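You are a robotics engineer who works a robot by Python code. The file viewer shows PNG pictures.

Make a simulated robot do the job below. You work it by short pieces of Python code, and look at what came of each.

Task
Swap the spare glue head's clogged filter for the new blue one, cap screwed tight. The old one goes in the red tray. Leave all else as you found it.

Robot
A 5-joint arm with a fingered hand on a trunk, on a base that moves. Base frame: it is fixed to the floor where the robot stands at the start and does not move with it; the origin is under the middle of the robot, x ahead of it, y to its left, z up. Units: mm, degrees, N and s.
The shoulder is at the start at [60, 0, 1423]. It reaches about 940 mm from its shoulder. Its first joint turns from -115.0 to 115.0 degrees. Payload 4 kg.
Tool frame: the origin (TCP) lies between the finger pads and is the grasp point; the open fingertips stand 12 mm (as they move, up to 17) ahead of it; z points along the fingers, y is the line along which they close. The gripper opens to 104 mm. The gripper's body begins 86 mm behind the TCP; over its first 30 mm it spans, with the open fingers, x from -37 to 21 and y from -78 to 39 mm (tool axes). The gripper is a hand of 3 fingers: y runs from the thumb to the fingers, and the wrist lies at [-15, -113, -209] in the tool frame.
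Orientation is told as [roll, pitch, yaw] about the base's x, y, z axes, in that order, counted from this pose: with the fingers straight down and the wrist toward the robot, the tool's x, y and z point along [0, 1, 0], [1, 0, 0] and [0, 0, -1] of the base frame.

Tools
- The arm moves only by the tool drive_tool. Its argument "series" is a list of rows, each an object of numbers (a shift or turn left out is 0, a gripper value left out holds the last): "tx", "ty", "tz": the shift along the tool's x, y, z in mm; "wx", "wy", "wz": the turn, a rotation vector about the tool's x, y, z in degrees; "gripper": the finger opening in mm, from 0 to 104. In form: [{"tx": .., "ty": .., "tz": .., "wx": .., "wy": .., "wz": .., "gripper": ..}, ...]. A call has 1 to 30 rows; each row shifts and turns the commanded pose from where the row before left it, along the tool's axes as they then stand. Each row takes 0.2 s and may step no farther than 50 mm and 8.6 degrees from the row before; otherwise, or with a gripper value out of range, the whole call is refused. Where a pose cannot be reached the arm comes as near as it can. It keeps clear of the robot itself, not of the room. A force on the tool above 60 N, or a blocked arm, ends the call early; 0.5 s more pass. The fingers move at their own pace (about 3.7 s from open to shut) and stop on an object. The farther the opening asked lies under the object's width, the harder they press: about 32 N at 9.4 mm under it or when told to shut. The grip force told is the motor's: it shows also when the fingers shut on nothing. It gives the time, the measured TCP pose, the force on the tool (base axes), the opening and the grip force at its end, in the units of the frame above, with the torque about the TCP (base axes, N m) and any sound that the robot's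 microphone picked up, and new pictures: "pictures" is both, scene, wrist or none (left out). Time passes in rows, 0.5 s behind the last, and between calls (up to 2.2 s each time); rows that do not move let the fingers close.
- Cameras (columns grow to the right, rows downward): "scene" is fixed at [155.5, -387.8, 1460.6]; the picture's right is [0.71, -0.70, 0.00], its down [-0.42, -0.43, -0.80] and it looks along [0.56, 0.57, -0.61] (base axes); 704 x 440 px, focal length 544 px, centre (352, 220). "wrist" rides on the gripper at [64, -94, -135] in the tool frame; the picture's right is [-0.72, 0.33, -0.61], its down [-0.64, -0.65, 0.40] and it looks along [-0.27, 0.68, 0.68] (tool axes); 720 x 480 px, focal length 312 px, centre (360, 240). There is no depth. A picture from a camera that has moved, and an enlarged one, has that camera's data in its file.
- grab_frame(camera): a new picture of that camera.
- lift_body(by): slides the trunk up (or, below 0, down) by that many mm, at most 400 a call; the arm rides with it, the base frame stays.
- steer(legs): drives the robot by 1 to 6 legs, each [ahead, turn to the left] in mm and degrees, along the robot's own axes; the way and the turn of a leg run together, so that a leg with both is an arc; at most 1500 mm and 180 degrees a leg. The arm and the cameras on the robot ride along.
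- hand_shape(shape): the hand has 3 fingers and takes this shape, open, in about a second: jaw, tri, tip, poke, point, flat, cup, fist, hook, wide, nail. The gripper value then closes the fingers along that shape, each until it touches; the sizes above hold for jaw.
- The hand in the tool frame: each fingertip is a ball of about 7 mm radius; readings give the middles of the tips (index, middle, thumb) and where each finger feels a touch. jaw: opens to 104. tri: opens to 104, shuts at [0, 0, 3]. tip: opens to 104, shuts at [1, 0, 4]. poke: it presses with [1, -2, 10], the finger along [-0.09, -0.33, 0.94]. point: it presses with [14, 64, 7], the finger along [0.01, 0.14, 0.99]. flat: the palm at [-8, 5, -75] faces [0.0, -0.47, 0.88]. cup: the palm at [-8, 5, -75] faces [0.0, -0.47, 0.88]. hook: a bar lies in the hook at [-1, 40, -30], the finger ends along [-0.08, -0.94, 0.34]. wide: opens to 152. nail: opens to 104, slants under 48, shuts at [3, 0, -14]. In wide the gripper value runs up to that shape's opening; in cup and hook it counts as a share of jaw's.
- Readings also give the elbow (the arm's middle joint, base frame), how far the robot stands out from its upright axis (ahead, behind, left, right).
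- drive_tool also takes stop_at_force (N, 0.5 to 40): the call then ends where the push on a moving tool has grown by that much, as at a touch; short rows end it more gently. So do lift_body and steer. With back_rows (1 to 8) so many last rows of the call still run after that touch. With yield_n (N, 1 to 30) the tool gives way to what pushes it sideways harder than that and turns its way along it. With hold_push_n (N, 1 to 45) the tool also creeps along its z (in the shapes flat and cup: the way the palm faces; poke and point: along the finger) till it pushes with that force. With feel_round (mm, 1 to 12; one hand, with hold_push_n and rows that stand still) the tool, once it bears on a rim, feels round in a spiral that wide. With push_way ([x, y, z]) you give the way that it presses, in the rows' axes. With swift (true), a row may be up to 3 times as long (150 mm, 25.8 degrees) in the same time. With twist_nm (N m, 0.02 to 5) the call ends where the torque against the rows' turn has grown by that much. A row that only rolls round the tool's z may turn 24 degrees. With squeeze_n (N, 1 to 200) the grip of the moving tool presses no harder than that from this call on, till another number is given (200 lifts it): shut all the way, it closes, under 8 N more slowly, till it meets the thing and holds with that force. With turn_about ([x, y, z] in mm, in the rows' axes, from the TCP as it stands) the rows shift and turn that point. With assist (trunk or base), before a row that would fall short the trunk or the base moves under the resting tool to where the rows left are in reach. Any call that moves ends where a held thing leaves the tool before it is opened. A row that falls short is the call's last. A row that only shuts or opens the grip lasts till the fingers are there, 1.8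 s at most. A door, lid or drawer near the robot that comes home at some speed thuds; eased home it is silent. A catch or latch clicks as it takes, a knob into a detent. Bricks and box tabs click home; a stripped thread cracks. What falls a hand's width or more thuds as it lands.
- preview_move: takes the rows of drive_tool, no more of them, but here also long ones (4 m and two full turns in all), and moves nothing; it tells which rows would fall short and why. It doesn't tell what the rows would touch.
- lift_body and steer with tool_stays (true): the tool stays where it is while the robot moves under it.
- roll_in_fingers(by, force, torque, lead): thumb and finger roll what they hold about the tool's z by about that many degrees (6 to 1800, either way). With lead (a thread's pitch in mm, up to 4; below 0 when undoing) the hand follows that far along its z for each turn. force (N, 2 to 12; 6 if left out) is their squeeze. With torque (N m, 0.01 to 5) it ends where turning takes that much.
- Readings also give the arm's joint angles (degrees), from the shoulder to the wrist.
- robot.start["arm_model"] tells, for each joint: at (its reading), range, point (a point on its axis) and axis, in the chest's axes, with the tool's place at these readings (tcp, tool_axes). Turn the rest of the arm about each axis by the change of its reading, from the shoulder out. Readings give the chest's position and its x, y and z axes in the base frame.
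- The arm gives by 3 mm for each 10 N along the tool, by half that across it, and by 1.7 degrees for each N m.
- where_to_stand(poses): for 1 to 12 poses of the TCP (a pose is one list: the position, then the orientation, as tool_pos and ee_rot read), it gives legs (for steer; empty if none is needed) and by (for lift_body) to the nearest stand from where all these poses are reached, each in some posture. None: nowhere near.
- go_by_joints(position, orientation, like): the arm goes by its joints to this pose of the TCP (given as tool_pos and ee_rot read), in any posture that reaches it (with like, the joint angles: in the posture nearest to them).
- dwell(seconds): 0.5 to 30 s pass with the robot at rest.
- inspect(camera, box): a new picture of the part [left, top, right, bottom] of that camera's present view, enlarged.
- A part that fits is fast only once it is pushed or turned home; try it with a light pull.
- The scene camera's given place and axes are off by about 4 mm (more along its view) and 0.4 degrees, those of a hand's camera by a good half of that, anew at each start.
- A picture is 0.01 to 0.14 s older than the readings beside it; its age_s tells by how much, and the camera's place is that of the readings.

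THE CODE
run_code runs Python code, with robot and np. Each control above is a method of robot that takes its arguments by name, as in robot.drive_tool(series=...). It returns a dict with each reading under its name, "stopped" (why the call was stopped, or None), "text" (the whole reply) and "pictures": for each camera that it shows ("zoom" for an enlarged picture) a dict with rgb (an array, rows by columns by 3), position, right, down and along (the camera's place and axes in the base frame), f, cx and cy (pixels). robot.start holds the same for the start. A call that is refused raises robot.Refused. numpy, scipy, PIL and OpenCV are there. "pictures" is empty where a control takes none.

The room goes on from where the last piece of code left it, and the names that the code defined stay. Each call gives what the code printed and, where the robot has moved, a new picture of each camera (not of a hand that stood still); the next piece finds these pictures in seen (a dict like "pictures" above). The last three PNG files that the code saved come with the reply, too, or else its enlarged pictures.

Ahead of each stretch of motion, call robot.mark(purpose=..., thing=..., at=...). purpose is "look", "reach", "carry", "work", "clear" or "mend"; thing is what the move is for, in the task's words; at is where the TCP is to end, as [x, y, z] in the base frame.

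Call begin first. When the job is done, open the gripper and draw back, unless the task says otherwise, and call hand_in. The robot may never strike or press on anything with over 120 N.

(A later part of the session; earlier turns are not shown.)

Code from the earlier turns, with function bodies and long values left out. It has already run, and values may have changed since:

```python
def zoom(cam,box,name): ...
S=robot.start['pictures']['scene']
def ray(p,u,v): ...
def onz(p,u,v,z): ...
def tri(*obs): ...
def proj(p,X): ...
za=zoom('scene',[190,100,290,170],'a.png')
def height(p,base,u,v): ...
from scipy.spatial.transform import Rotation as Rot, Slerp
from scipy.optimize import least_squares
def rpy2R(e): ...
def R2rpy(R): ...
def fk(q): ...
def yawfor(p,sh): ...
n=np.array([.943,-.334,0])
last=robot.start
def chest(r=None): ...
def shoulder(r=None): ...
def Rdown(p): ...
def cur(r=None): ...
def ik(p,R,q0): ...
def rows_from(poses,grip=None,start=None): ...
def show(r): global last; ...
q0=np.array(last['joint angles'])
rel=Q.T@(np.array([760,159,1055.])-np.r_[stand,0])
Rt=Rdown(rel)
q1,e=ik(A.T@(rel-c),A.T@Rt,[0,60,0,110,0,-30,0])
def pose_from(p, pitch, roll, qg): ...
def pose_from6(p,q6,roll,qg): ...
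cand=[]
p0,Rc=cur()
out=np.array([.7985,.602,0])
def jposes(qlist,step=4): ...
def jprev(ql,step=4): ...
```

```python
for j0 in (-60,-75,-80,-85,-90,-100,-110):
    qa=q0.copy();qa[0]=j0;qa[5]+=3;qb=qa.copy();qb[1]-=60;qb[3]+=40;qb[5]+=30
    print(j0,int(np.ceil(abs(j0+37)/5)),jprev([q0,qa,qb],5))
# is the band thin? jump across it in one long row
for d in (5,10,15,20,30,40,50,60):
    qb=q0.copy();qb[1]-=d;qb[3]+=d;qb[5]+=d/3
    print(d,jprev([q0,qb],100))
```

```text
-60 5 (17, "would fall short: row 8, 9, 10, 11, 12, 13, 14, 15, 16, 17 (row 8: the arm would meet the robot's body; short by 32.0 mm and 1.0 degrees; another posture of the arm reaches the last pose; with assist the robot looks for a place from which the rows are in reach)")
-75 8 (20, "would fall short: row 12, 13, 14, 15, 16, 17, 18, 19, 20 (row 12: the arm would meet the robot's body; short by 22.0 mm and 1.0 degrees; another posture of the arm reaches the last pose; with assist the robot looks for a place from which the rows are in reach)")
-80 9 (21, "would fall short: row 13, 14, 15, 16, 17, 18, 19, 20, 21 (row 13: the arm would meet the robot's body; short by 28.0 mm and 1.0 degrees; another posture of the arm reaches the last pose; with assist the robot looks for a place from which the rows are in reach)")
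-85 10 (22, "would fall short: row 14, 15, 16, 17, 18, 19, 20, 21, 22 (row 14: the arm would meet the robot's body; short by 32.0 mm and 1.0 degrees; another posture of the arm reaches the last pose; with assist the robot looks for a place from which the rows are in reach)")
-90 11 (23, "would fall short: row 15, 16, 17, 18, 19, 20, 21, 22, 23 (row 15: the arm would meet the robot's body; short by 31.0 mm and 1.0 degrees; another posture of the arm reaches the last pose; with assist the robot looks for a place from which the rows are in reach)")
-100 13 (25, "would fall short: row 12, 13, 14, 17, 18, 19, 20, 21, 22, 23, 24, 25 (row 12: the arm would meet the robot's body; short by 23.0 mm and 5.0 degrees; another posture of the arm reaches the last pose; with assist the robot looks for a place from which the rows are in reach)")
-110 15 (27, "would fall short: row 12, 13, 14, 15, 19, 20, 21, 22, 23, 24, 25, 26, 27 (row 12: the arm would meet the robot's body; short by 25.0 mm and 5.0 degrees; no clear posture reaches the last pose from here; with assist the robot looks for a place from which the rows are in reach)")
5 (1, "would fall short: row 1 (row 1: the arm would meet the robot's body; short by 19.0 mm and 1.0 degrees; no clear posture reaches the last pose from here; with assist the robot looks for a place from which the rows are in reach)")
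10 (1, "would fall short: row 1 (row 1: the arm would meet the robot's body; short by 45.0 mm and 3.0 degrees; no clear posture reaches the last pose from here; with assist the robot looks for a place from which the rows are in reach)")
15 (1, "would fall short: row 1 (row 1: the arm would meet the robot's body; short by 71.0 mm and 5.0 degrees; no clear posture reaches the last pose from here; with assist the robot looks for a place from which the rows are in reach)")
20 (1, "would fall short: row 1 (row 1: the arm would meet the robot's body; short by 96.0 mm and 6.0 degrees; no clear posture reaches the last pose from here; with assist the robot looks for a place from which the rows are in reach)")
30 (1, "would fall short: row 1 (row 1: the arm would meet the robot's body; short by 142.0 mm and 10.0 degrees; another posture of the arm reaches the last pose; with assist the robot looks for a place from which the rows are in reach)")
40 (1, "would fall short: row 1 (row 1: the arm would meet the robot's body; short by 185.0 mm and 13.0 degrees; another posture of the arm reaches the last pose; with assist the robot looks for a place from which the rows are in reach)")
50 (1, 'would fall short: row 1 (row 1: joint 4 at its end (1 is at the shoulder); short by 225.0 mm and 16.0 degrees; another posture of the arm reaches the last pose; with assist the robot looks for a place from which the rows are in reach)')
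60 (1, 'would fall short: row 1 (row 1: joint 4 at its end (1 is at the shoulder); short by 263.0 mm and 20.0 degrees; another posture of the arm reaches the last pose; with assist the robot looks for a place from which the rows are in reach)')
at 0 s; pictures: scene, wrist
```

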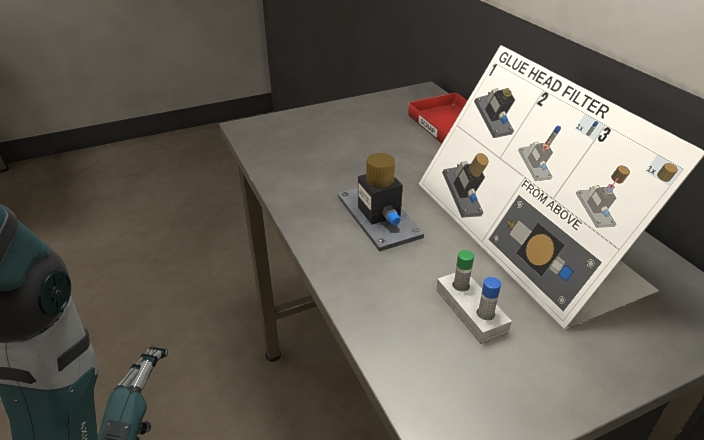

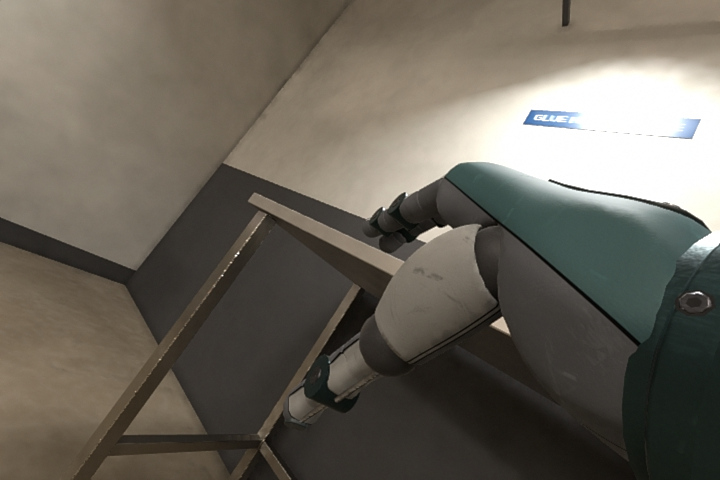

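```python
robot.mark(purpose='reach',thing='cap of the spare glue head',at=[760,159,1055])
r=show(robot.steer(legs=[[0,43.6]]))
print({a:b for a,b in r['pictures']['scene'].items() if a!='rgb'})
```

```text
clock: 2.4
tool_pos: [71.1, 330.1, 751.9]
ee_rot: [9.8, -56.7, 72.8]
contact_force: [-0.2, -0.4, 0.2]
wrist_torque: [0.02, 0.01, -0.01]
width: 103.5
grip_force: 0.1
shape: jaw
fingertips: [[6.0, 57.2, 3.4], [-10.6, 58.7, 4.0], [-0.4, -59.0, 2.0]]
joint angles: [-37.1, 148.5, 0.0, 52.5, 0.0, -115.1, 5.4]
elbow: [65.7, 184.0, 1115.1]
trunk travel left (down, up): [-936.0, 54.0]
robot x, y, heading: [1.4, -1.8, 43.6]
stands out: [330.0, 286.0, 326.0, 326.0]
chest position: [0.7, -0.7, 1422.8]
chest axes: [[0.724, 0.6898, -0.0001], [-0.6898, 0.724, -0.0001], [0.0, 0.0001, 1.0]]
{'position': array([ 155.5, -387.8, 1460.6]), 'right': array([ 0.71, -0.7 ,  0.  ]), 'down': array([-0.42, -0.43, -0.8 ]), 'along': array([ 0.56,  0.57, -0.61]), 'f': 544.4, 'cx': 352.0, 'cy': 220.0, 'age_s': 0.045}
at 2 s; pictures: scene, wrist
```

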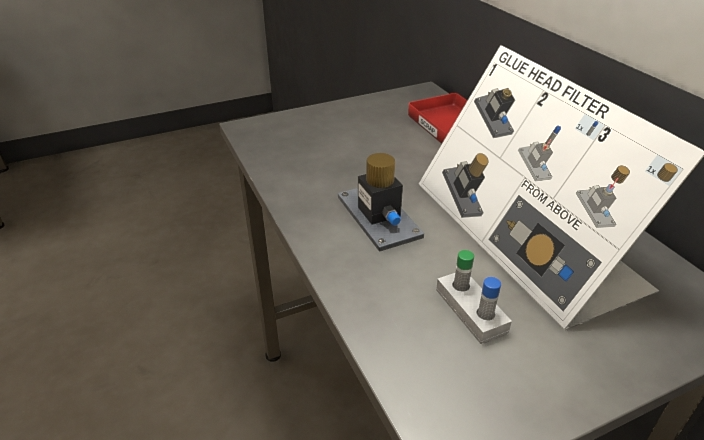

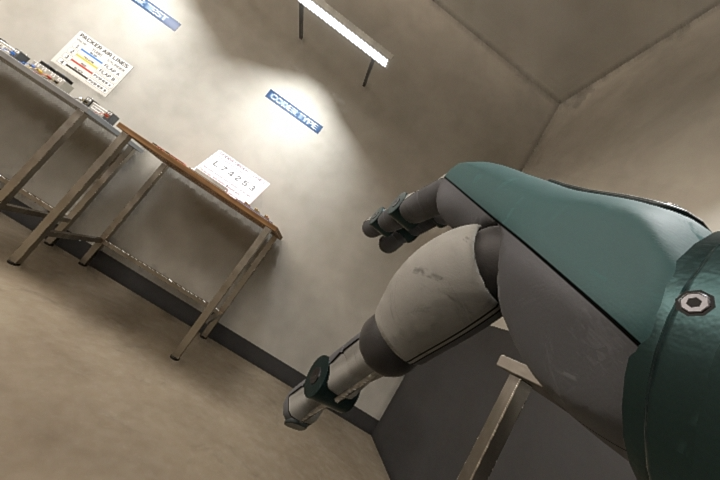

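```python
c,A=chest()
p,R=fk(q1);P=c+A@p;E=R2rpy(A@R);print(P,E)
robot.mark(purpose='reach',thing='cap of the spare glue head',at=[float(x) for x in P])
try:
    r=show(robot.go_by_joints(position=[float(x) for x in P],orientation=[float(x) for x in E],like=[float(x) for x in q1]))
except robot.Refused as e:
    print('refused',e)
```

```text
[ 383.53  231.96 1054.96] [ 0.    0.   27.21]
refused it found no way there; nothing moved
at 2 s; pictures: scene, wrist
```

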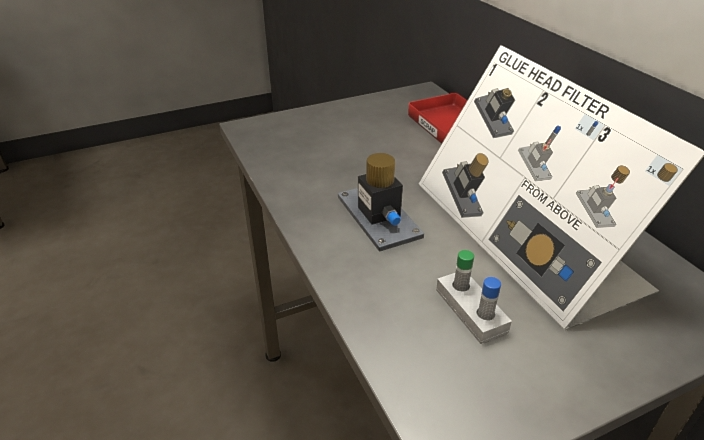

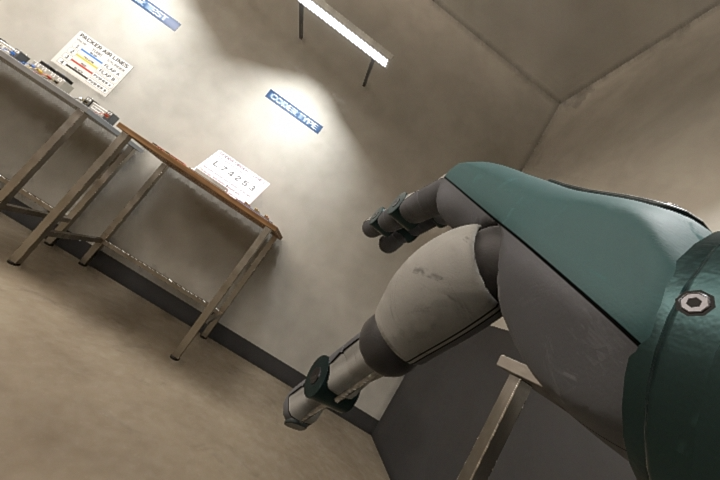

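```python
import time
q0=np.array(last['joint angles'])
def free(j1,j2,j4=45,j6=-60):
    tx=jprev([q0,[j1,j2,0,j4,0,j6,0]],1000)[1]
    if 'every row' in tx: return 'R'
    if 'another posture' in tx: return '.'
    return '#'
t0=time.time()
J1=list(range(-110,1,10))
print('   ',J1)
for j2 in (154,148,144,140,136,132,128,124,120,116):
    print(j2,' '.join(free(j1,j2) for j1 in J1),round(time.time()-t0))
    if time.time()-t0>100: break
```

```text
    [-110, -100, -90, -80, -70, -60, -50, -40, -30, -20, -10, 0]
154 # # # # # # # # # # # # 1
148 # # . R R R R R # # # # 2
144 # . . . . R . # # # # # 3
140 . . . . . . # # # # # # 4
136 . . . . . # # # # # # # 4
132 . # # # . # # # # # # # 5
128 # # # # # # . # # # # # 6
124 # # # # # # # # # . . . 7
120 # . # . # # # # . . . . 8
116 # # # # # # # . . . . . 9
at 2 s; pictures: scene, wrist
```

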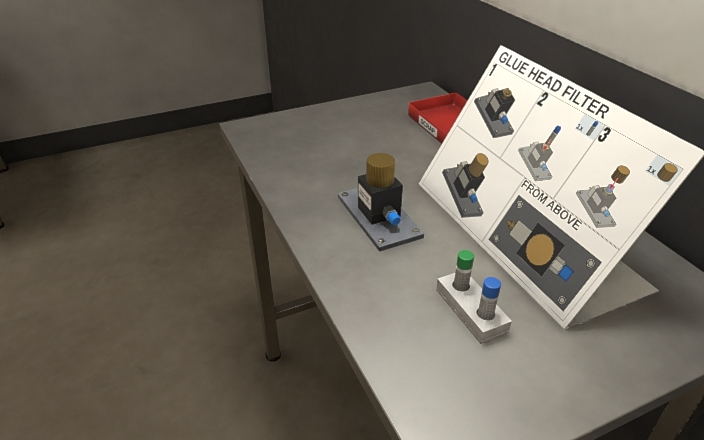

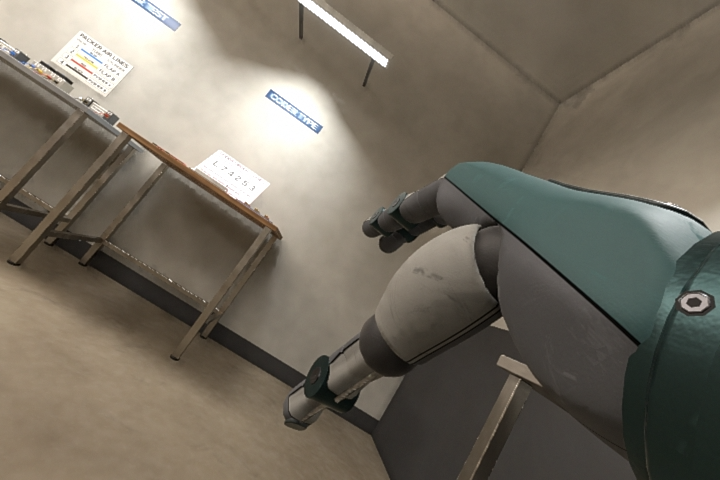

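```python
t0=time.time()
J1=list(range(-100,1,3))
print('   ',J1)
M={}
for j2 in range(140,113,-1):
    row=[free(j1,j2) for j1 in J1];M[j2]=row
    print(j2,''.join(row),round(time.time()-t0))
    if time.time()-t0>110: break
```

```text
[-100, -97, -94, -91, -88, -85, -82, -79, -76, -73, -70, -67, -64, -61, -58, -55, -52, -49, -46, -43, -40, -37, -34, -31, -28, -25, -22, -19, -16, -13, -10, -7, -4, -1]
140 ...............################### 2
139 ...............################### 4
138 ..............#################### 6
137 .............##################### 8
136 .............##################### 10
135 ............###################### 12
134 ............###################### 15
133 ...........####################### 17
132 #######....########.############## 19
131 ##########.####################### 21
130 ################################## 23
129 ################################## 25
128 ################################## 27
127 ################################## 29
126 ##############################.... 32
125 ############################...... 34
124 ##########################........ 36
123 #########################......... 39
122 ########################.......... 41
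121 ##....#################........... 43
120 .#####...#############............ 46
119 #########.###########............. 48
118 ####################.............. 50
117 ###################............... 53
116 ###################............... 56
115 ##################................ 58
114 #################................. 61
at 2 s; pictures: scene, wrist
```

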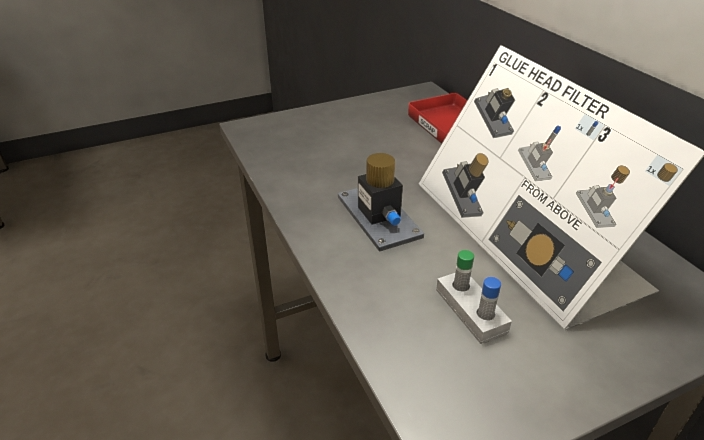

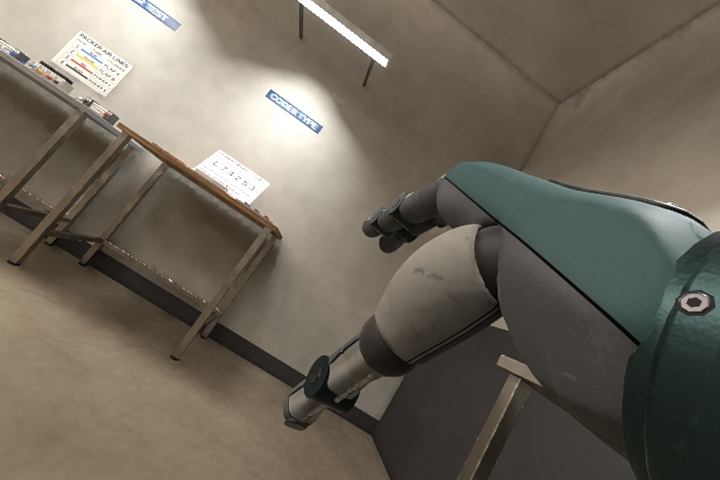

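```python
t0=time.time()
J1=list(range(-112,113,8))
print('   ',J1)
for j2 in list(range(155,139,-2))+[136,132,128,124,120,115,110,105,100,95,90,80,60,40]:
    row=[free(j1,j2,30 if j2>100 else 70,-50) for j1 in J1]
    print('%3d'%j2,''.join(row),round(time.time()-t0))
for j4 in (5,20,45,70,100):
    print(j4,''.join(free(-72,j2,j4) for j2 in range(140,95,-2)))
```

```text
[-112, -104, -96, -88, -80, -72, -64, -56, -48, -40, -32, -24, -16, -8, 0, 8, 16, 24, 32, 40, 48, 56, 64, 72, 80, 88, 96, 104, 112]
155 ############################# 3
153 ############################# 5
151 ############################# 7
149 ........R..#######......####. 10
147 ..........#########...####### 12
145 .........###########.######## 16
143 ........##################### 18
141 ........##################### 20
136 .......###################### 22
132 ..###.####################### 24
128 ############################# 26
124 ############.....#######....# 29
120 #.##.#####.........###....... 31
115 #########.................... 34
110 ########..................... 37
105 #............................ 39
100 #............................ 42
 95 #............................ 44
 90 #............................ 46
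 80 #............................ 49
 60 #............................ 52
 40 ##........................... 55
5 .############..........
20 .....#####.######......
45 .....############......
70 .....############......
100 #################......
at 2 s; pictures: scene, wrist
```

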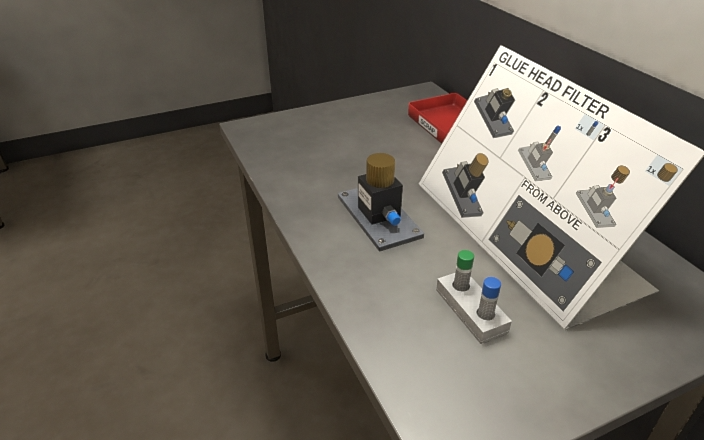

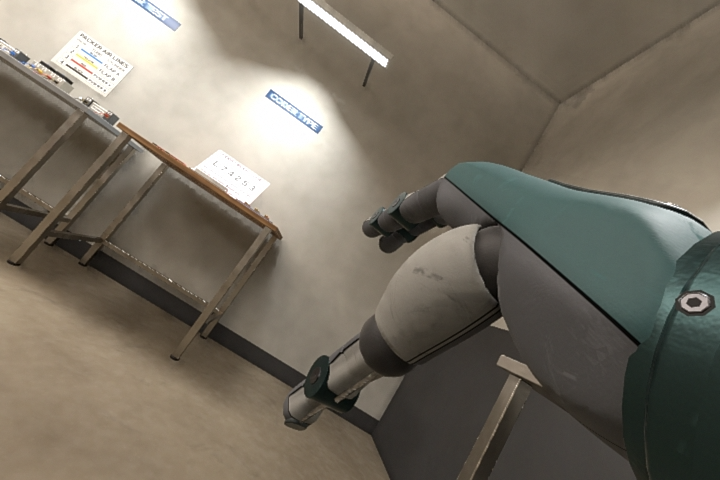

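```python
c,A=chest()
ps,Rs=fk(q0);st=(c+A@ps,A@Rs)
for dz in (-50,-100,-200,-300,-400,-500):
  for j1,j2 in ((0,140),(-72,140),(0,120)):
    p,R=fk([j1,j2,0,25,0,-70,0])
    tx=robot.preview_move(series=rows_from([(c+A@p+[0,0,dz],A@R)],start=st))['text'].split('\n')[0]
    print(dz,j1,j2,tx.split(';')[2:-1])
def wristp(q):
    p,R=fk(q);return p+R@np.array([-15.1,-113,-209])
for j2 in (132,134,138,142,146):
    print(j2,[(j4,tuple(np.round(wristp([-90,j2,0,j4,0,0,0])[1:]+[0,1477]).astype(int).tolist())) for j4 in (2,6,12,20,30)])
```

```text
-50 0 140 [' the last pose is in reach with the trunk moved by -150.0 mm']
-50 -72 140 [' the last pose is in reach with the trunk moved by -50.0 mm']
-50 0 120 [' the last pose is in reach with the trunk moved by -150.0 mm']
-100 0 140 [' the last pose is in reach with the trunk moved by -200.0 mm']
-100 -72 140 [' the last pose is in reach with the trunk moved by -100.0 mm']
-100 0 120 [' the last pose is in reach with the trunk moved by -200.0 mm']
-200 0 140 [' the last pose is in reach with the trunk moved by -300.0 mm']
-200 -72 140 [' the last pose is in reach with the trunk moved by -200.0 mm']
-200 0 120 [' the last pose is in reach with the trunk moved by -300.0 mm']
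-300 0 140 [' the last pose is in reach with the trunk moved by -400.0 mm']
-300 -72 140 [' the last pose is in reach with the trunk moved by -300.0 mm']
-300 0 120 [' the last pose is in reach with the trunk moved by -400.0 mm']
-400 0 140 [' the last pose is in reach with the trunk moved by -500.0 mm']
-400 -72 140 [' the last pose is in reach with the trunk moved by -400.0 mm']
-400 0 120 [' the last pose is in reach with the trunk moved by -500.0 mm']
-500 0 140 [' the last pose is in reach with the trunk moved by -600.0 mm']
-500 -72 140 [' the last pose is in reach with the trunk moved by -500.0 mm']
-500 0 120 [' the last pose is in reach with the trunk moved by -600.0 mm']
132 [(2, (509, 1003)), (6, (493, 984)), (12, (466, 957)), (20, (427, 926)), (30, (373, 896))]
134 [(2, (492, 985)), (6, (475, 967)), (12, (448, 941)), (20, (407, 912)), (30, (352, 884))]
138 [(2, (456, 952)), (6, (438, 935)), (12, (409, 911)), (20, (367, 885)), (30, (310, 860))]
142 [(2, (418, 922)), (6, (399, 906)), (12, (369, 884)), (20, (325, 861)), (30, (266, 840))]
146 [(2, (379, 894)), (6, (359, 879)), (12, (327, 860)), (20, (281, 839)), (30, (221, 823))]
at 2 s; pictures: scene, wrist
```

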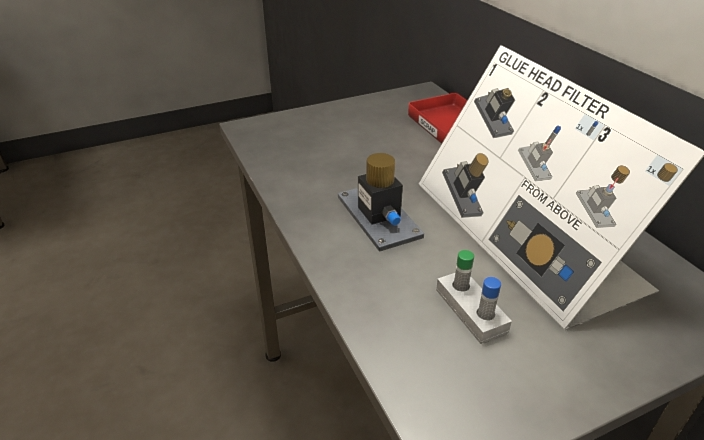

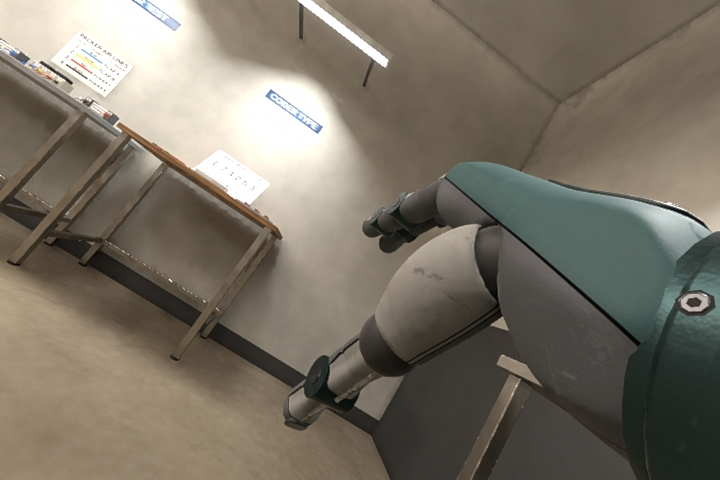

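```python
import re
def jrows(ql,ns):
    c,A=chest();out=[]
    for a,b,N in zip(ql[:-1],ql[1:],ns):
        a=np.array(a,float);b=np.array(b,float)
        for i in range(1,N+1):
            p,R=fk(a+(b-a)*i/N);out.append((c+A@p,A@R))
    p,R=fk(ql[0])
    return rows_from(out,start=(c+A@p,A@R))
def short(rows):
    try: tx=robot.preview_move(series=rows)['text'].split('\n')[0]
    except robot.Refused as e: return 'REF '+str(e)
    m=re.search(r'\(row (\d+: [^;]*;[^;]*)',tx)
    return m.group(1) if m else tx
for roll in (170,-170,0):
  for j1 in (-70,-80,-85,-90,-95,-100,-108):
    qa=[-65,142,0,45,0,-95,roll];qb=[j1,140,0,45,0,-90,roll];qc=[j1,140,0,128,0,-51,roll]
    print(roll,j1,short(jrows([q0,qa,qb,qc],[14,4,12])))
```

```text
170 -70 every row is in reach
170 -80 every row is in reach
170 -85 every row is in reach
170 -90 every row is in reach
170 -95 every row is in reach
170 -100 every row is in reach
170 -108 every row is in reach
-170 -70 every row is in reach
-170 -80 every row is in reach
-170 -85 every row is in reach
-170 -90 every row is in reach
-170 -95 every row is in reach
-170 -100 every row is in reach
-170 -108 every row is in reach
0 -70 24: the arm would meet the robot's body; short by 44.0 mm and 6.0 degrees
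0 -80 24: the arm would meet the robot's body; short by 34.0 mm and 5.0 degrees
0 -85 25: the arm would meet the robot's body; short by 78.0 mm and 10.0 degrees
0 -90 every row is in reach
0 -95 20: the arm would meet the robot's body; short by 18.0 mm and 3.0 degrees
0 -100 20: the arm would meet the robot's body; short by 31.0 mm and 4.0 degrees
0 -108 20: the arm would meet the robot's body; short by 56.0 mm and 8.0 degrees
at 2 s; pictures: scene, wrist
```

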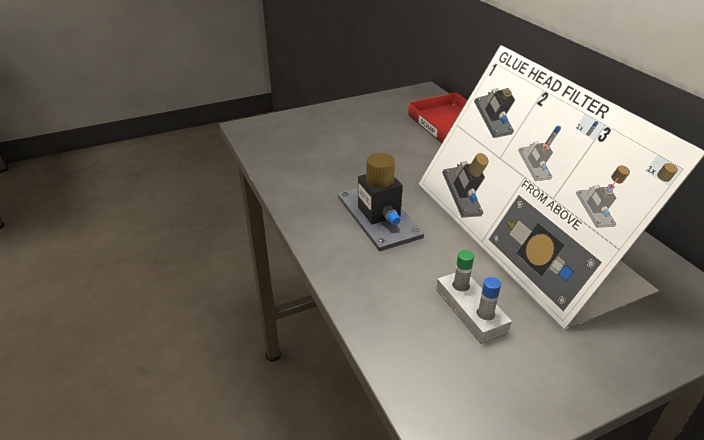

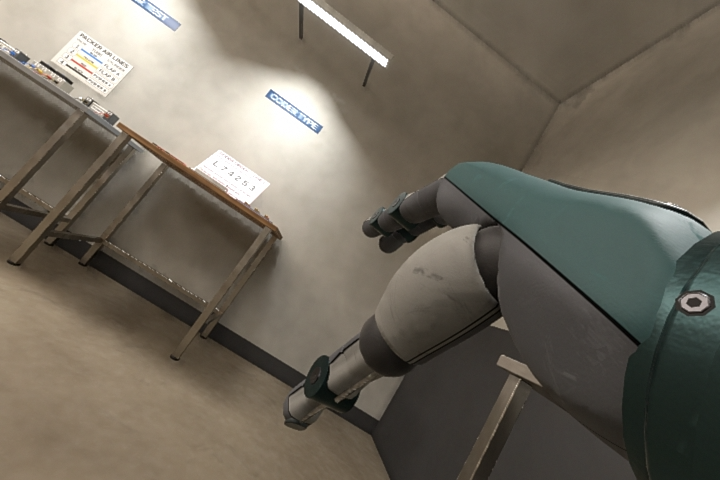

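```python
def freeq(q):
    tx=jprev([q0,q],1000)[1]
    return ('every row' in tx) or ('another posture' in tx)
def q_for_wrist(j1,rad,z,pitch,roll):
    L1=np.hypot(145.8,308.8);a1=np.degrees(np.arctan2(145.8,-308.8))-148.44
    L2=np.hypot(92.4,344.4);a2=np.degrees(np.arctan2(-92.4,-344.4))%360-148.44-52.6
    d=np.hypot(rad,z);th=np.degrees(np.arctan2(rad,z))%360
    al=np.degrees(np.arccos((L1*L1+d*d-L2*L2)/(2*L1*d)));be=np.degrees(np.arccos((L2*L2+d*d-L1*L1)/(2*L2*d)))
    j2=th-al-a1;j4=th+be-a2-j2
    return np.array([j1,j2,0,j4,0,pitch-j2-j4,roll])
tips=np.array([[6,57.2,3.4],[-10.6,58.7,4]])
t0=time.time()
for j1 in range(-75,76,5):
    s='';hit=None
    for rad in range(230,-121,-10):
        q=q_for_wrist(j1,rad,-380,260,0)
        f=freeq(q);s+='.' if f else '#'
        if not f and hit is None:
            p,R=fk(q);hit=(np.round(p+R@tips.mean(0)),round(q[1]))
    print('%4d'%j1,s,hit)
    if time.time()-t0>150: break
```

```text
-75 ..................################.. (array([  -9., -207., -436.]), 108)
 -70 ..................#################. (array([ -26., -200., -436.]), 108)
 -65 .................################### (array([ -39., -183., -436.]), 106)
 -60 ...............##################### (array([ -45., -156., -436.]), 104)
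 -55 ...........######################### (array([ -35., -114., -436.]), 99)
 -50 .........########################### (array([ -32.,  -90., -436.]), 97)
 -45 ........############################ (array([ -32.,  -74., -436.]), 96)
 -40 ........############################ (array([ -38.,  -66., -436.]), 96)
 -35 .......############################# (array([ -35.,  -51., -436.]), 95)
 -30 .......############################# (array([ -40.,  -43., -436.]), 95)
 -25 ......############################## (array([ -34.,  -30., -436.]), 95)
 -20 ......############################## (array([ -36.,  -21., -436.]), 95)
 -15 ......############################## (array([ -37.,  -13., -436.]), 95)
 -10 ......############################## (array([ -38.,   -4., -436.]), 95)
  -5 ......############################## (array([ -38.,    4., -436.]), 95)
   0 ......############################## (array([ -37.,   13., -436.]), 95)
   5 ......############################## (array([ -36.,   21., -436.]), 95)
  10 ......############################## (array([ -34.,   29., -436.]), 95)
  15 .......############################# (array([ -41.,   40., -436.]), 95)
  20 .......############################# (array([ -37.,   49., -436.]), 95)
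  25 .......############################# (array([ -32.,   57., -436.]), 95)
  30 ........############################ (array([ -35.,   70., -436.]), 96)
  35 .........########################### (array([ -37.,   83., -436.]), 97)
  40 .........########################### (array([ -29.,   92., -436.]), 97)
at 2 s; pictures: scene, wrist
```

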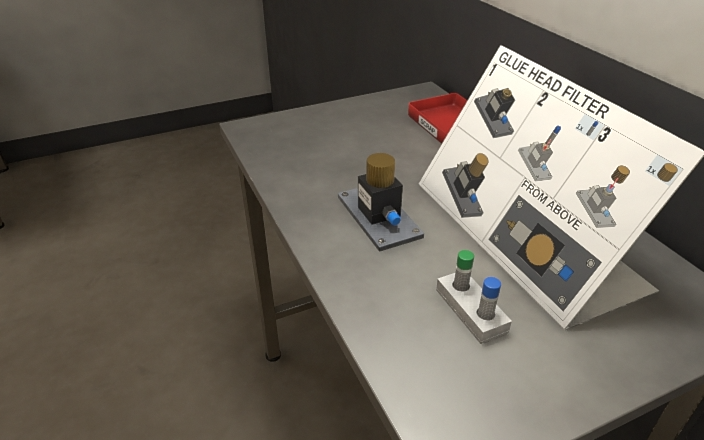

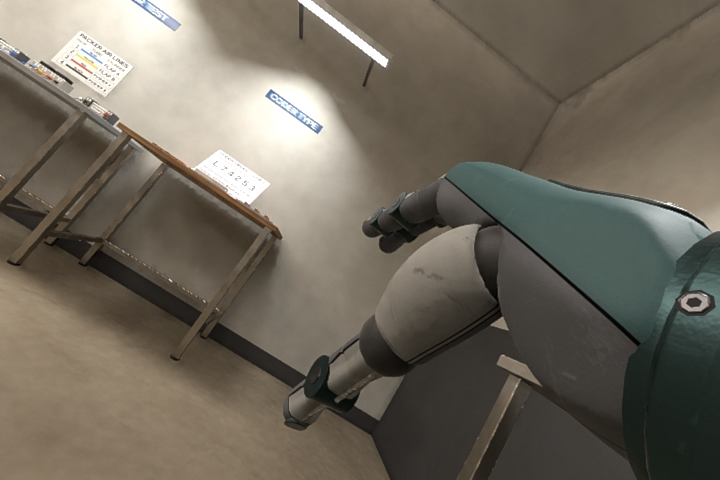

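```python
def reach_any(prel,Rrel):
    tx=robot.preview_move(series=rows_from([(c+A@prel,A@Rrel)],start=st))['text'].split('\n')[0]
    return ('every row' in tx) or ('another posture' in tx) or ('is in reach with the trunk' in tx),tx
def down_at(az,rad,z):
    a=np.radians(az);R=rpy2R([0,0,az]);p=np.array([60+rad*np.cos(a),rad*np.sin(a),z-1423])+R[:,0]*15.1
    return p,R
t0=time.time()
for z in (500,450,400,350,300,250,200,150,100,50):
    print(z,reach_any(*down_at(0,200,z))[0],reach_any(*down_at(0,450,z))[0],reach_any(*down_at(-90,280,z))[0])
for z in (60,150):
  out=[]
  for az in range(-110,41,10):
    lo,hi=200,560
    for k in range(6):
        m=(lo+hi)/2
        if reach_any(*down_at(az,m,z))[0]: hi=m
        else: lo=m
    p,R=down_at(az,hi,z);e=(p+R@np.array([0,-68,0]))[:2]
    out.append((az,int(e[0]),int(e[1]),int(np.linalg.norm(e))))
  print(z,out,round(time.time()-t0))
```

```text
500 True True True
450 True True True
400 True True True
350 True True True
300 True True True
250 False True False
200 False True False
150 False True False
100 False True False
50 False True False
60 [(-110, -59, -372, 377), (-100, 8, -376, 376), (-90, 75, -368, 375), (-80, 136, -348, 374), (-70, 192, -319, 373), (-60, 243, -287, 376), (-50, 286, -246, 378), (-40, 317, -196, 373), (-30, 342, -145, 372), (-20, 363, -94, 375), (-10, 369, -39, 371), (0, 372, 15, 372), (10, 364, 69, 371), (20, 353, 122, 374), (30, 327, 171, 369), (40, 297, 219, 369)] 20
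150 [(-110, -30, -293, 294), (-100, 23, -293, 294), (-90, 75, -283, 293), (-80, 122, -265, 292), (-70, 163, -240, 290), (-60, 200, -213, 293), (-50, 228, -177, 289), (-40, 252, -141, 289), (-30, 274, -106, 294), (-20, 284, -65, 291), (-10, 292, -25, 293), (0, 293, 15, 293), (10, 287, 55, 292), (20, 274, 93, 289), (30, 259, 132, 291), (40, 237, 168, 291)] 35
at 2 s; pictures: scene, wrist
```

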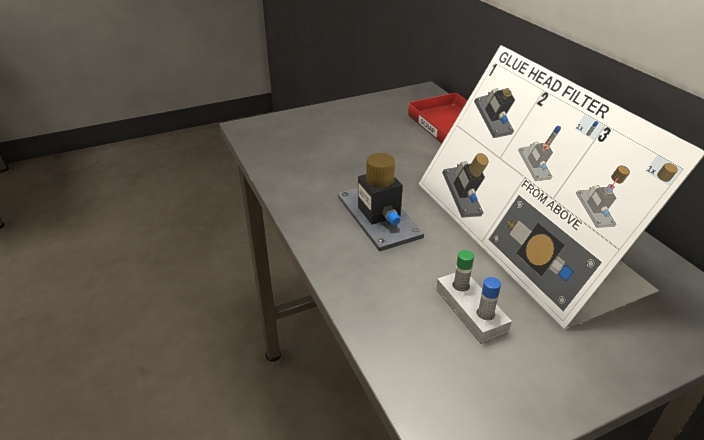

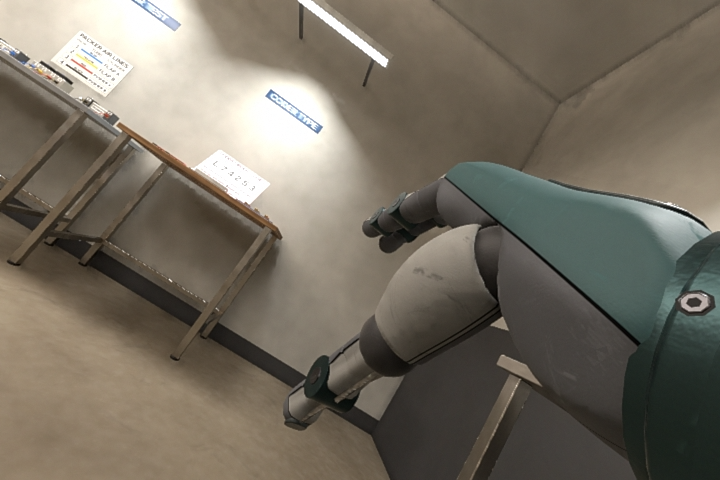

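```python
t0=time.time()
for j1 in (45,50,55,60,65,70,75,-56,-58,-60,-62,-64,-66,-68):
    hit=None
    for rad in range(160,-121,-10):
        q=q_for_wrist(j1,rad,-380 if j1>0 else -330,260,0)
        if not freeq(q):
            p,R=fk(q);hit=(np.round(p+R@tips[0]),np.round(p+R@tips[1]),np.round(q));break
    print('%4d'%j1,hit)
for roll in (-172,172):
  for j2,j4 in ((147,128),(140,130),(133,134)):
    qa=[-65,142,0,45,0,-95,roll];qb=[-90,140,0,45,0,-90,roll];qc=[-90,j2,0,j4,0,217-j2-j4,roll]
    for j1e in (-50,-114):
        qd=list(qc);qd[0]=j1e
        print(roll,j2,j1e,short(jrows([q0,qa,qb,qc,qd],[10,2,10,8])))
```

```text
45 (array([ -29.,  119., -435.]), array([ -42.,  108., -436.]), array([ 45.,  99.,   0., 123.,   0.,  38.,   0.]))
  50 (array([ -31.,  141., -435.]), array([ -45.,  132., -436.]), array([ 50., 101.,   0., 124.,   0.,  35.,   0.]))
  55 (array([ -93.,  255., -435.]), array([-107.,  247., -436.]), array([ 55., 119.,   0., 126.,   0.,  14.,   0.]))
  60 (array([ -75.,  276., -435.]), array([ -90.,  269., -436.]), array([ 60., 121.,   0., 126.,   0.,  13.,   0.]))
  65 (array([ -55.,  296., -435.]), array([ -70.,  290., -436.]), array([ 65., 123.,   0., 126.,   0.,  12.,   0.]))
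  70 (array([ -32.,  314., -435.]), array([ -48.,  310., -436.]), array([ 70., 124.,   0., 125.,   0.,  10.,   0.]))
  75 (array([  -4.,  321., -435.]), array([ -21.,  318., -436.]), array([ 75., 124.,   0., 125.,   0.,  10.,   0.]))
 -56 (array([ -28.,  -94., -385.]), array([ -15., -104., -386.]), array([-56.,  90.,   0., 131.,   0.,  40.,   0.]))
 -58 (array([ -15.,  -80., -385.]), array([  -1.,  -89., -386.]), array([-58.,  88.,   0., 129.,   0.,  44.,   0.]))
 -60 (array([ -12.,  -82., -385.]), array([   2.,  -92., -386.]), array([-60.,  88.,   0., 129.,   0.,  44.,   0.]))
 -62 (array([  -9.,  -85., -385.]), array([   5.,  -93., -386.]), array([-62.,  88.,   0., 129.,   0.,  44.,   0.]))
 -64 (array([  -6.,  -87., -385.]), array([   9.,  -95., -386.]), array([-64.,  88.,   0., 129.,   0.,  44.,   0.]))
 -66 (array([  -3.,  -89., -385.]), array([  12.,  -97., -386.]), array([-66.,  88.,   0., 129.,   0.,  44.,   0.]))
 -68 (array([   0.,  -91., -385.]), array([  15.,  -99., -386.]), array([-68.,  88.,   0., 129.,   0.,  44.,   0.]))
-172 147 -50 28: the arm would meet the robot's body; short by 16.0 mm and 3.0 degrees
-172 147 -114 30: joint 1, 5 at its end (1 is at the shoulder); short by 9.0 mm and 2.0 degrees
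-172 140 -50 28: the arm would meet the robot's body; short by 14.0 mm and 3.0 degrees
-172 140 -114 30: joint 1, 5 at its end (1 is at the shoulder); short by 7.0 mm and 1.0 degrees
-172 133 -50 27: the arm would meet the robot's body; short by 11.0 mm and 2.0 degrees
-172 133 -114 30: joint 1, 5 at its end (1 is at the shoulder); short by 7.0 mm and 1.0 degrees
172 147 -50 28: the arm would meet the robot's body; short by 14.0 mm and 2.0 degrees
172 147 -114 30: joint 1, 5 at its end (1 is at the shoulder); short by 9.0 mm and 2.0 degrees
172 140 -50 28: the arm would meet the robot's body; short by 12.0 mm and 2.0 degrees
172 140 -114 30: joint 1, 5 at its end (1 is at the shoulder); short by 8.0 mm and 2.0 degrees
172 133 -50 27: the arm would meet the robot's body; short by 8.0 mm and 2.0 degrees
172 133 -114 30: joint 1, 5 at its end (1 is at the shoulder); short by 7.0 mm and 2.0 degrees
at 2 s; pictures: scene, wrist
```

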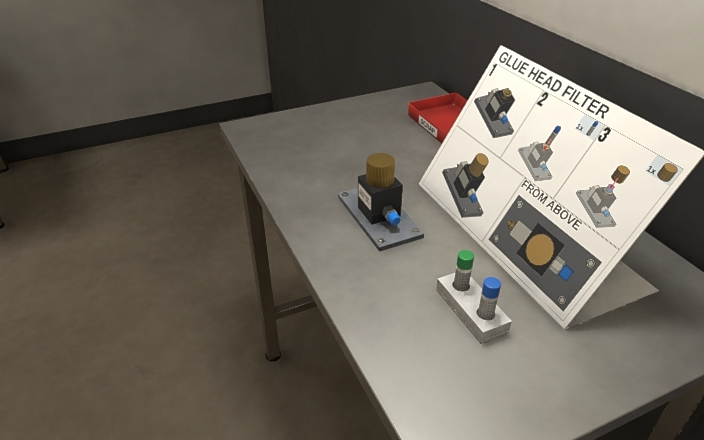

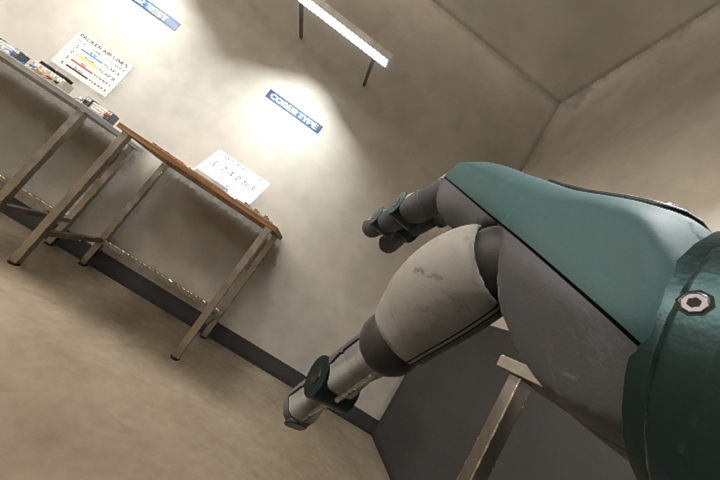

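```python
print([[reach_any(*down_at(az,rad,800))[0] for rad in (200,260,320,380)] for az in (-70,-90,-100,-111,70,90,100)])
e1=onz(za,225,148,850);e2=onz(S,401,439,850);t=(e1-e2);t/=np.linalg.norm(t);n=np.array([t[1],-t[0],0]);EDGE=e1@n
AZ=np.degrees(np.arctan2(n[1],n[0]));print(n,t,EDGE,AZ)
def mt(p): return np.array([p[0]*n[0]+p[1]*n[1]-EDGE,p[0]*t[0]+p[1]*t[1]])
def W(m,tt,z=0): return n*(m+EDGE)+t*tt+np.array([0,0,z])
def fold_pitch(j7):
    return least_squares(lambda x: fk([-90,140,0,130,0,x[0]-270,j7])[1][2,1],[217]).x[0]
def fold(p,j7=171.3,cA=None):
    c,A=cA or chest();pit=fold_pitch(j7);p=np.array(p,float)
    f=lambda x: fk([x[0],x[1],0,x[2],0,pit-x[1]-x[2],j7])[0]-A.T@(p-c)
    x=least_squares(f,[-95,141,128]).x
    q=np.array([x[0],x[1],0,x[2],0,pit-x[1]-x[2],j7]);pp,R=fk(q)
    return c+A@pp,A@R,q
def Rz(d): return Rot.from_euler('z',d,degrees=True).as_matrix()
def drive(pose,legs):
    x,y,h=pose
    for L,a in legs:
        ch=L if abs(a)<1e-6 else 2*L/np.radians(a)*np.sin(np.radians(a)/2)
        x+=ch*np.cos(np.radians(h+a/2));y+=ch*np.sin(np.radians(h+a/2));h+=a
    return np.array([x,y,h])
def clear(pose):
    C=np.r_[pose[:2],0];Q=Rz(pose[2])
    col=[-mt(C+Q@np.array([x,y,0]))[0] for x in (-40,-220) for y in (-128,128)]
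    return dict(column=round(min(col)),legR=round(np.linalg.norm(mt(C)-[29,-33])),legL=round(np.linalg.norm(mt(C)-[29,836])))
HEAD=np.array([760.3,159.2]);print(mt(HEAD),mt([676.5,-133]))
for legs in ([[590,-17]],[[585,-16]],[[580,-15]]):
    ps=drive([.7,-.7,43.6],legs);cA=(np.r_[ps[:2],1473],Rz(ps[2]))
    print(legs,ps,mt(ps),clear(ps))
    for z in (1040,955): print(fold(np.r_[HEAD,z],cA=cA)[2])
    print(fold(W(80,285,882),cA=cA)[2])
pp,RR,qF=fold(np.r_[HEAD,1040],cA=cA);print(R2rpy(RR))
```

```text
[[True, True, True, True], [True, True, True, True], [True, True, True, True], [True, True, True, True], [True, True, True, True], [True, True, True, True], [False, True, True, True]]
[ 0.94 -0.34  0.  ] [0.34 0.94 0.  ] 483.1202003282089 -19.660998987784758
[179.29 405.72] [198.69 102.37]
[[590, -17]] [481.64 337.31  26.6 ] [-143.05  479.69] {'column': 78, 'legR': 541, 'legL': 396}
[-109.29  146.46    0.    142.57    0.    -71.71  171.3 ]
[-109.29  144.74    0.    129.74    0.    -57.17  171.3 ]
[-79.25 145.52   0.   117.48   0.   -45.68 171.3 ]
[[585, -16]] [474.82 338.74  27.6 ] [-149.95  478.74] {'column': 83, 'legR': 542, 'legL': 400}
[-108.91  147.95    0.    141.73    0.    -72.37  171.3 ]
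[-108.91  146.06    0.    129.02    0.    -57.77  171.3 ]
[-79.45 146.28   0.   117.06   0.   -46.03 171.3 ]
[[580, -15]] [468.   340.06  28.6 ] [-156.82  477.69] {'column': 88, 'legR': 543, 'legL': 404}
[-108.53  149.41    0.    140.88    0.    -72.98  171.3 ]
[-108.53  147.37    0.    128.28    0.    -58.34  171.3 ]
[-79.63 147.06   0.   116.63   0.   -46.38 171.3 ]
[ -5.27  -0.   -35.94]
at 2 s; pictures: scene, wrist
```

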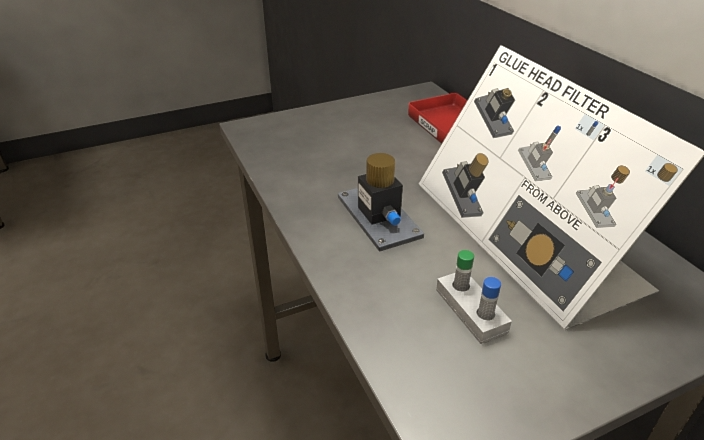

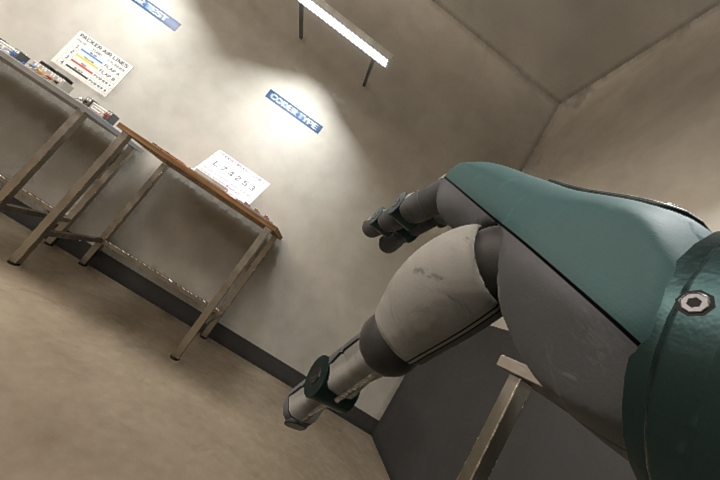

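```python
from scipy.interpolate import PchipInterpolator
def stand_for(P,beta,j1,j2,zc=1473):
    h=AZ+beta
    f=lambda x: fold(P,cA=(np.r_[x,zc],Rz(h)))[2][:2]-[j1,j2]
    x0=(np.array(P)-Rz(h)@np.array([130,-280,0]))[:2]
    return np.r_[least_squares(f,x0,diff_step=1e-4).x,h]
SH=stand_for(np.r_[HEAD,955],50,-103,142);print(SH,mt(SH),clear(SH))
cA=(np.r_[SH[:2],1473],Rz(SH[2]))
_,_,qF=fold(np.r_[HEAD,1030],cA=cA);print(qF)
def resample(fn,maxd=45,maxa=8.3,ease=0.25,nmin=1,K=400):
    us=np.linspace(0,1,K);P=[fn(u) for u in us]
    cost=np.r_[0,np.cumsum([max(np.linalg.norm(b[0]-a[0])/maxd,np.degrees(Rot.from_matrix(a[1].T@b[1]).magnitude())/maxa)+1e-9 for a,b in zip(P[:-1],P[1:])])]
    N=max(nmin,int(np.ceil(cost[-1]*(1+0.5*ease))))
    u=np.arange(1,N+1)/N;s=(1-ease)*u+ease*u*u*(3-2*u)
    return [fn(x)[:2] for x in np.interp(s*cost[-1],cost,us)]
def jspline(keys,**kw):
    c,A=chest();keys=np.array(keys,float)
    d=np.r_[0,np.cumsum(np.linalg.norm(np.diff(keys,axis=0),axis=1))];sp=PchipInterpolator(d/d[-1],keys)
    def fn(u):
        p,R=fk(sp(u));return c+A@p,A@R
    return resample(fn,**kw),fn(0)
def foldkeys(d=0): return [q0,[-70+d,144,0,48,0,-98,45],[-89+d,141,0,62,0,-85,105],[-93+d,141,0,95,0,-75,150],qF]
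for d in (-8,-4,4,8,0):
    poses,s0=jspline(foldkeys(d),ease=0.1,maxd=49,maxa=8.5)
    rowsF=rows_from(poses,start=s0);print(d,len(rowsF),short(rowsF[:30]))
print(np.array([p for p,R in poses]))
```

```text
[502.74 333.18  30.34] [-121.78  482.9 ] {'column': 49, 'legR': 537, 'legL': 384}
[-103.    142.91    0.    142.79    0.    -68.39  171.3 ]
-8 33 every row is in reach
-4 32 every row is in reach
4 32 every row is in reach
8 31 every row is in reach
0 32 every row is in reach
[[  44.96  347.62  750.84]
 [  14.37  360.56  749.08]
 [ -17.69  368.71  747.3 ]
 [ -50.04  372.21  745.51]
 [ -81.44  371.48  743.77]
 [-110.6   367.36  742.18]
 [-136.2   361.08  740.92]
 [-157.47  351.85  739.4 ]
 [-174.4   339.15  737.02]
 [-186.9   324.07  733.74]
 [-194.83  307.42  729.55]
 [-198.03  289.87  724.41]
 [-196.3   271.92  718.29]
 [-189.46  253.95  711.16]
 [-177.34  236.1   703.05]
 [-159.62  216.77  694.72]
 [-137.42  195.37  687.32]
 [-111.65  171.88  681.73]
 [ -82.82  146.26  678.77]
 [ -51.2   118.47  679.3 ]
 [ -16.92   88.54  684.29]
 [  18.14   58.3   694.25]
 [  52.42   29.55  708.76]
 [  85.91    2.91  727.35]
 [ 118.37  -21.25  749.72]
 [ 149.49  -42.68  775.52]
 [ 178.94  -61.23  804.37]
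 [ 206.41  -76.83  835.88]
 [ 231.62  -89.51  869.61]
 [ 254.3   -99.32  905.14]
 [ 274.25 -106.4   942.02]
 [ 291.32 -110.93  979.81]]
at 2 s; pictures: scene, wrist
```

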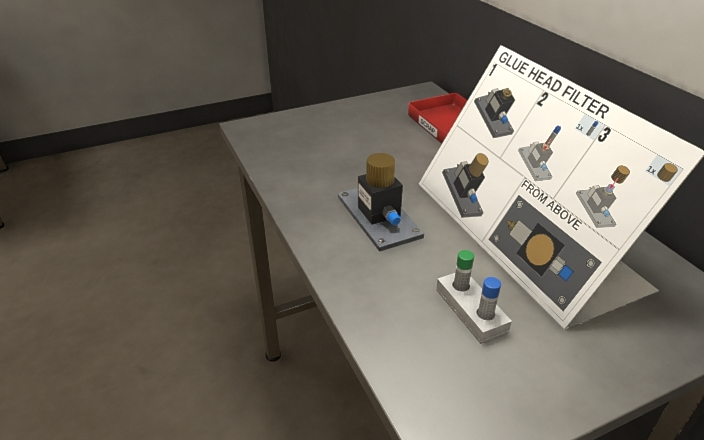

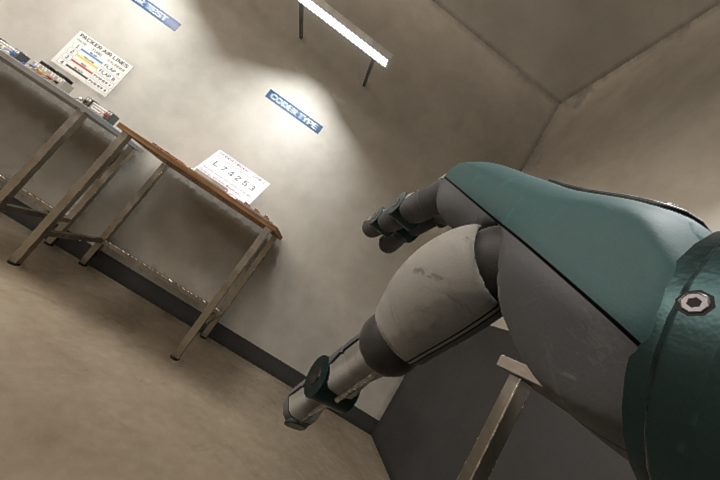

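```python
def brief(r):
    global last
    last=r
    print({k:r[k] for k in r if k not in('text','pictures','chest axes','stands out','elbow','shape')})
    return r
def mark(pu,th,at): robot.mark(purpose=pu,thing=th,at=[float(round(x,1)) for x in at])
mark('reach','cap of the spare glue head',poses[-1][0]+[0,0,50])
r=brief(robot.lift_body(by=50))
r=brief(robot.drive_tool(series=rowsF[:13]))
if not r['stopped'] and short(rowsF[13:])=='every row is in reach':
    r=show(robot.drive_tool(series=rowsF[13:]))
else: print(r['text'],short(rowsF[13:]))
```

```text
{'stopped': None, 'clock': 3.6, 'tool_pos': [71.0, 331.3, 801.7], 'ee_rot': [9.8, -56.6, 73.0], 'contact_force': [-0.2, 0.7, -0.5], 'wrist_torque': [0.0, 0.04, 0.01], 'width': 103.6, 'grip_force': 0.0, 'fingertips': [[6.0, 57.2, 3.4], [-10.6, 58.7, 4.0], [-0.4, -59.0, 2.0]], 'joint angles': [-37.1, 148.5, 0.0, 52.6, 0.0, -115.2, 5.4], 'trunk travel left (down, up)': [-986.0, 4.0], 'robot x, y, heading': [1.4, -1.8, 43.6], 'chest position': [-0.6, 0.5, 1472.2]}
{'stopped': None, 'clock': 6.7, 'tool_pos': [-196.2, 274.7, 767.7], 'ee_rot': [73.8, 13.5, 74.5], 'contact_force': [0.5, -0.1, 0.3], 'wrist_torque': [-0.01, 0.0, -0.02], 'width': 103.6, 'grip_force': 0.0, 'fingertips': [[6.0, 57.2, 3.4], [-10.6, 58.7, 4.0], [-0.4, -59.0, 2.0]], 'joint angles': [-86.2, 141.3, 0.0, 57.1, 0.0, -87.5, 91.4], "joints allow a turn about the tool's z of": [10.0, 0.0], 'trunk travel left (down, up)': [-986.0, 4.0], 'robot x, y, heading': [1.4, -1.8, 43.6], 'chest position': [-0.6, 0.2, 1472.2]}
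clock: 6.7
tool_pos: [-196.2, 274.7, 767.7]
ee_rot: [73.8, 13.5, 74.5]
contact_force: [0.5, -0.1, 0.3]
wrist_torque: [-0.01, 0.0, -0.02]
width: 103.6
grip_force: 0.0
shape: jaw
fingertips: [[6.0, 57.2, 3.4], [-10.6, 58.7, 4.0], [-0.4, -59.0, 2.0]]
joint angles: [-86.2, 141.3, 0.0, 57.1, 0.0, -87.5, 91.4]
elbow: [-74.2, 181.1, 1182.9]
joints allow a turn about the tool's z of: [10.0, 0.0]
trunk travel left (down, up): [-986.0, 4.0]
robot x, y, heading: [1.4, -1.8, 43.6]
stands out: [286.0, 286.0, 378.0, 326.0]
chest position: [-0.6, 0.2, 1472.2]
chest axes: [[0.7243, 0.6895, 0.0], [-0.6895, 0.7243, -0.0001], [-0.0001, 0.0, 1.0]] 18: the arm would meet the robot's body; short by 42.0 mm and 5.0 degrees
at 7 s; pictures: scene, wrist
```

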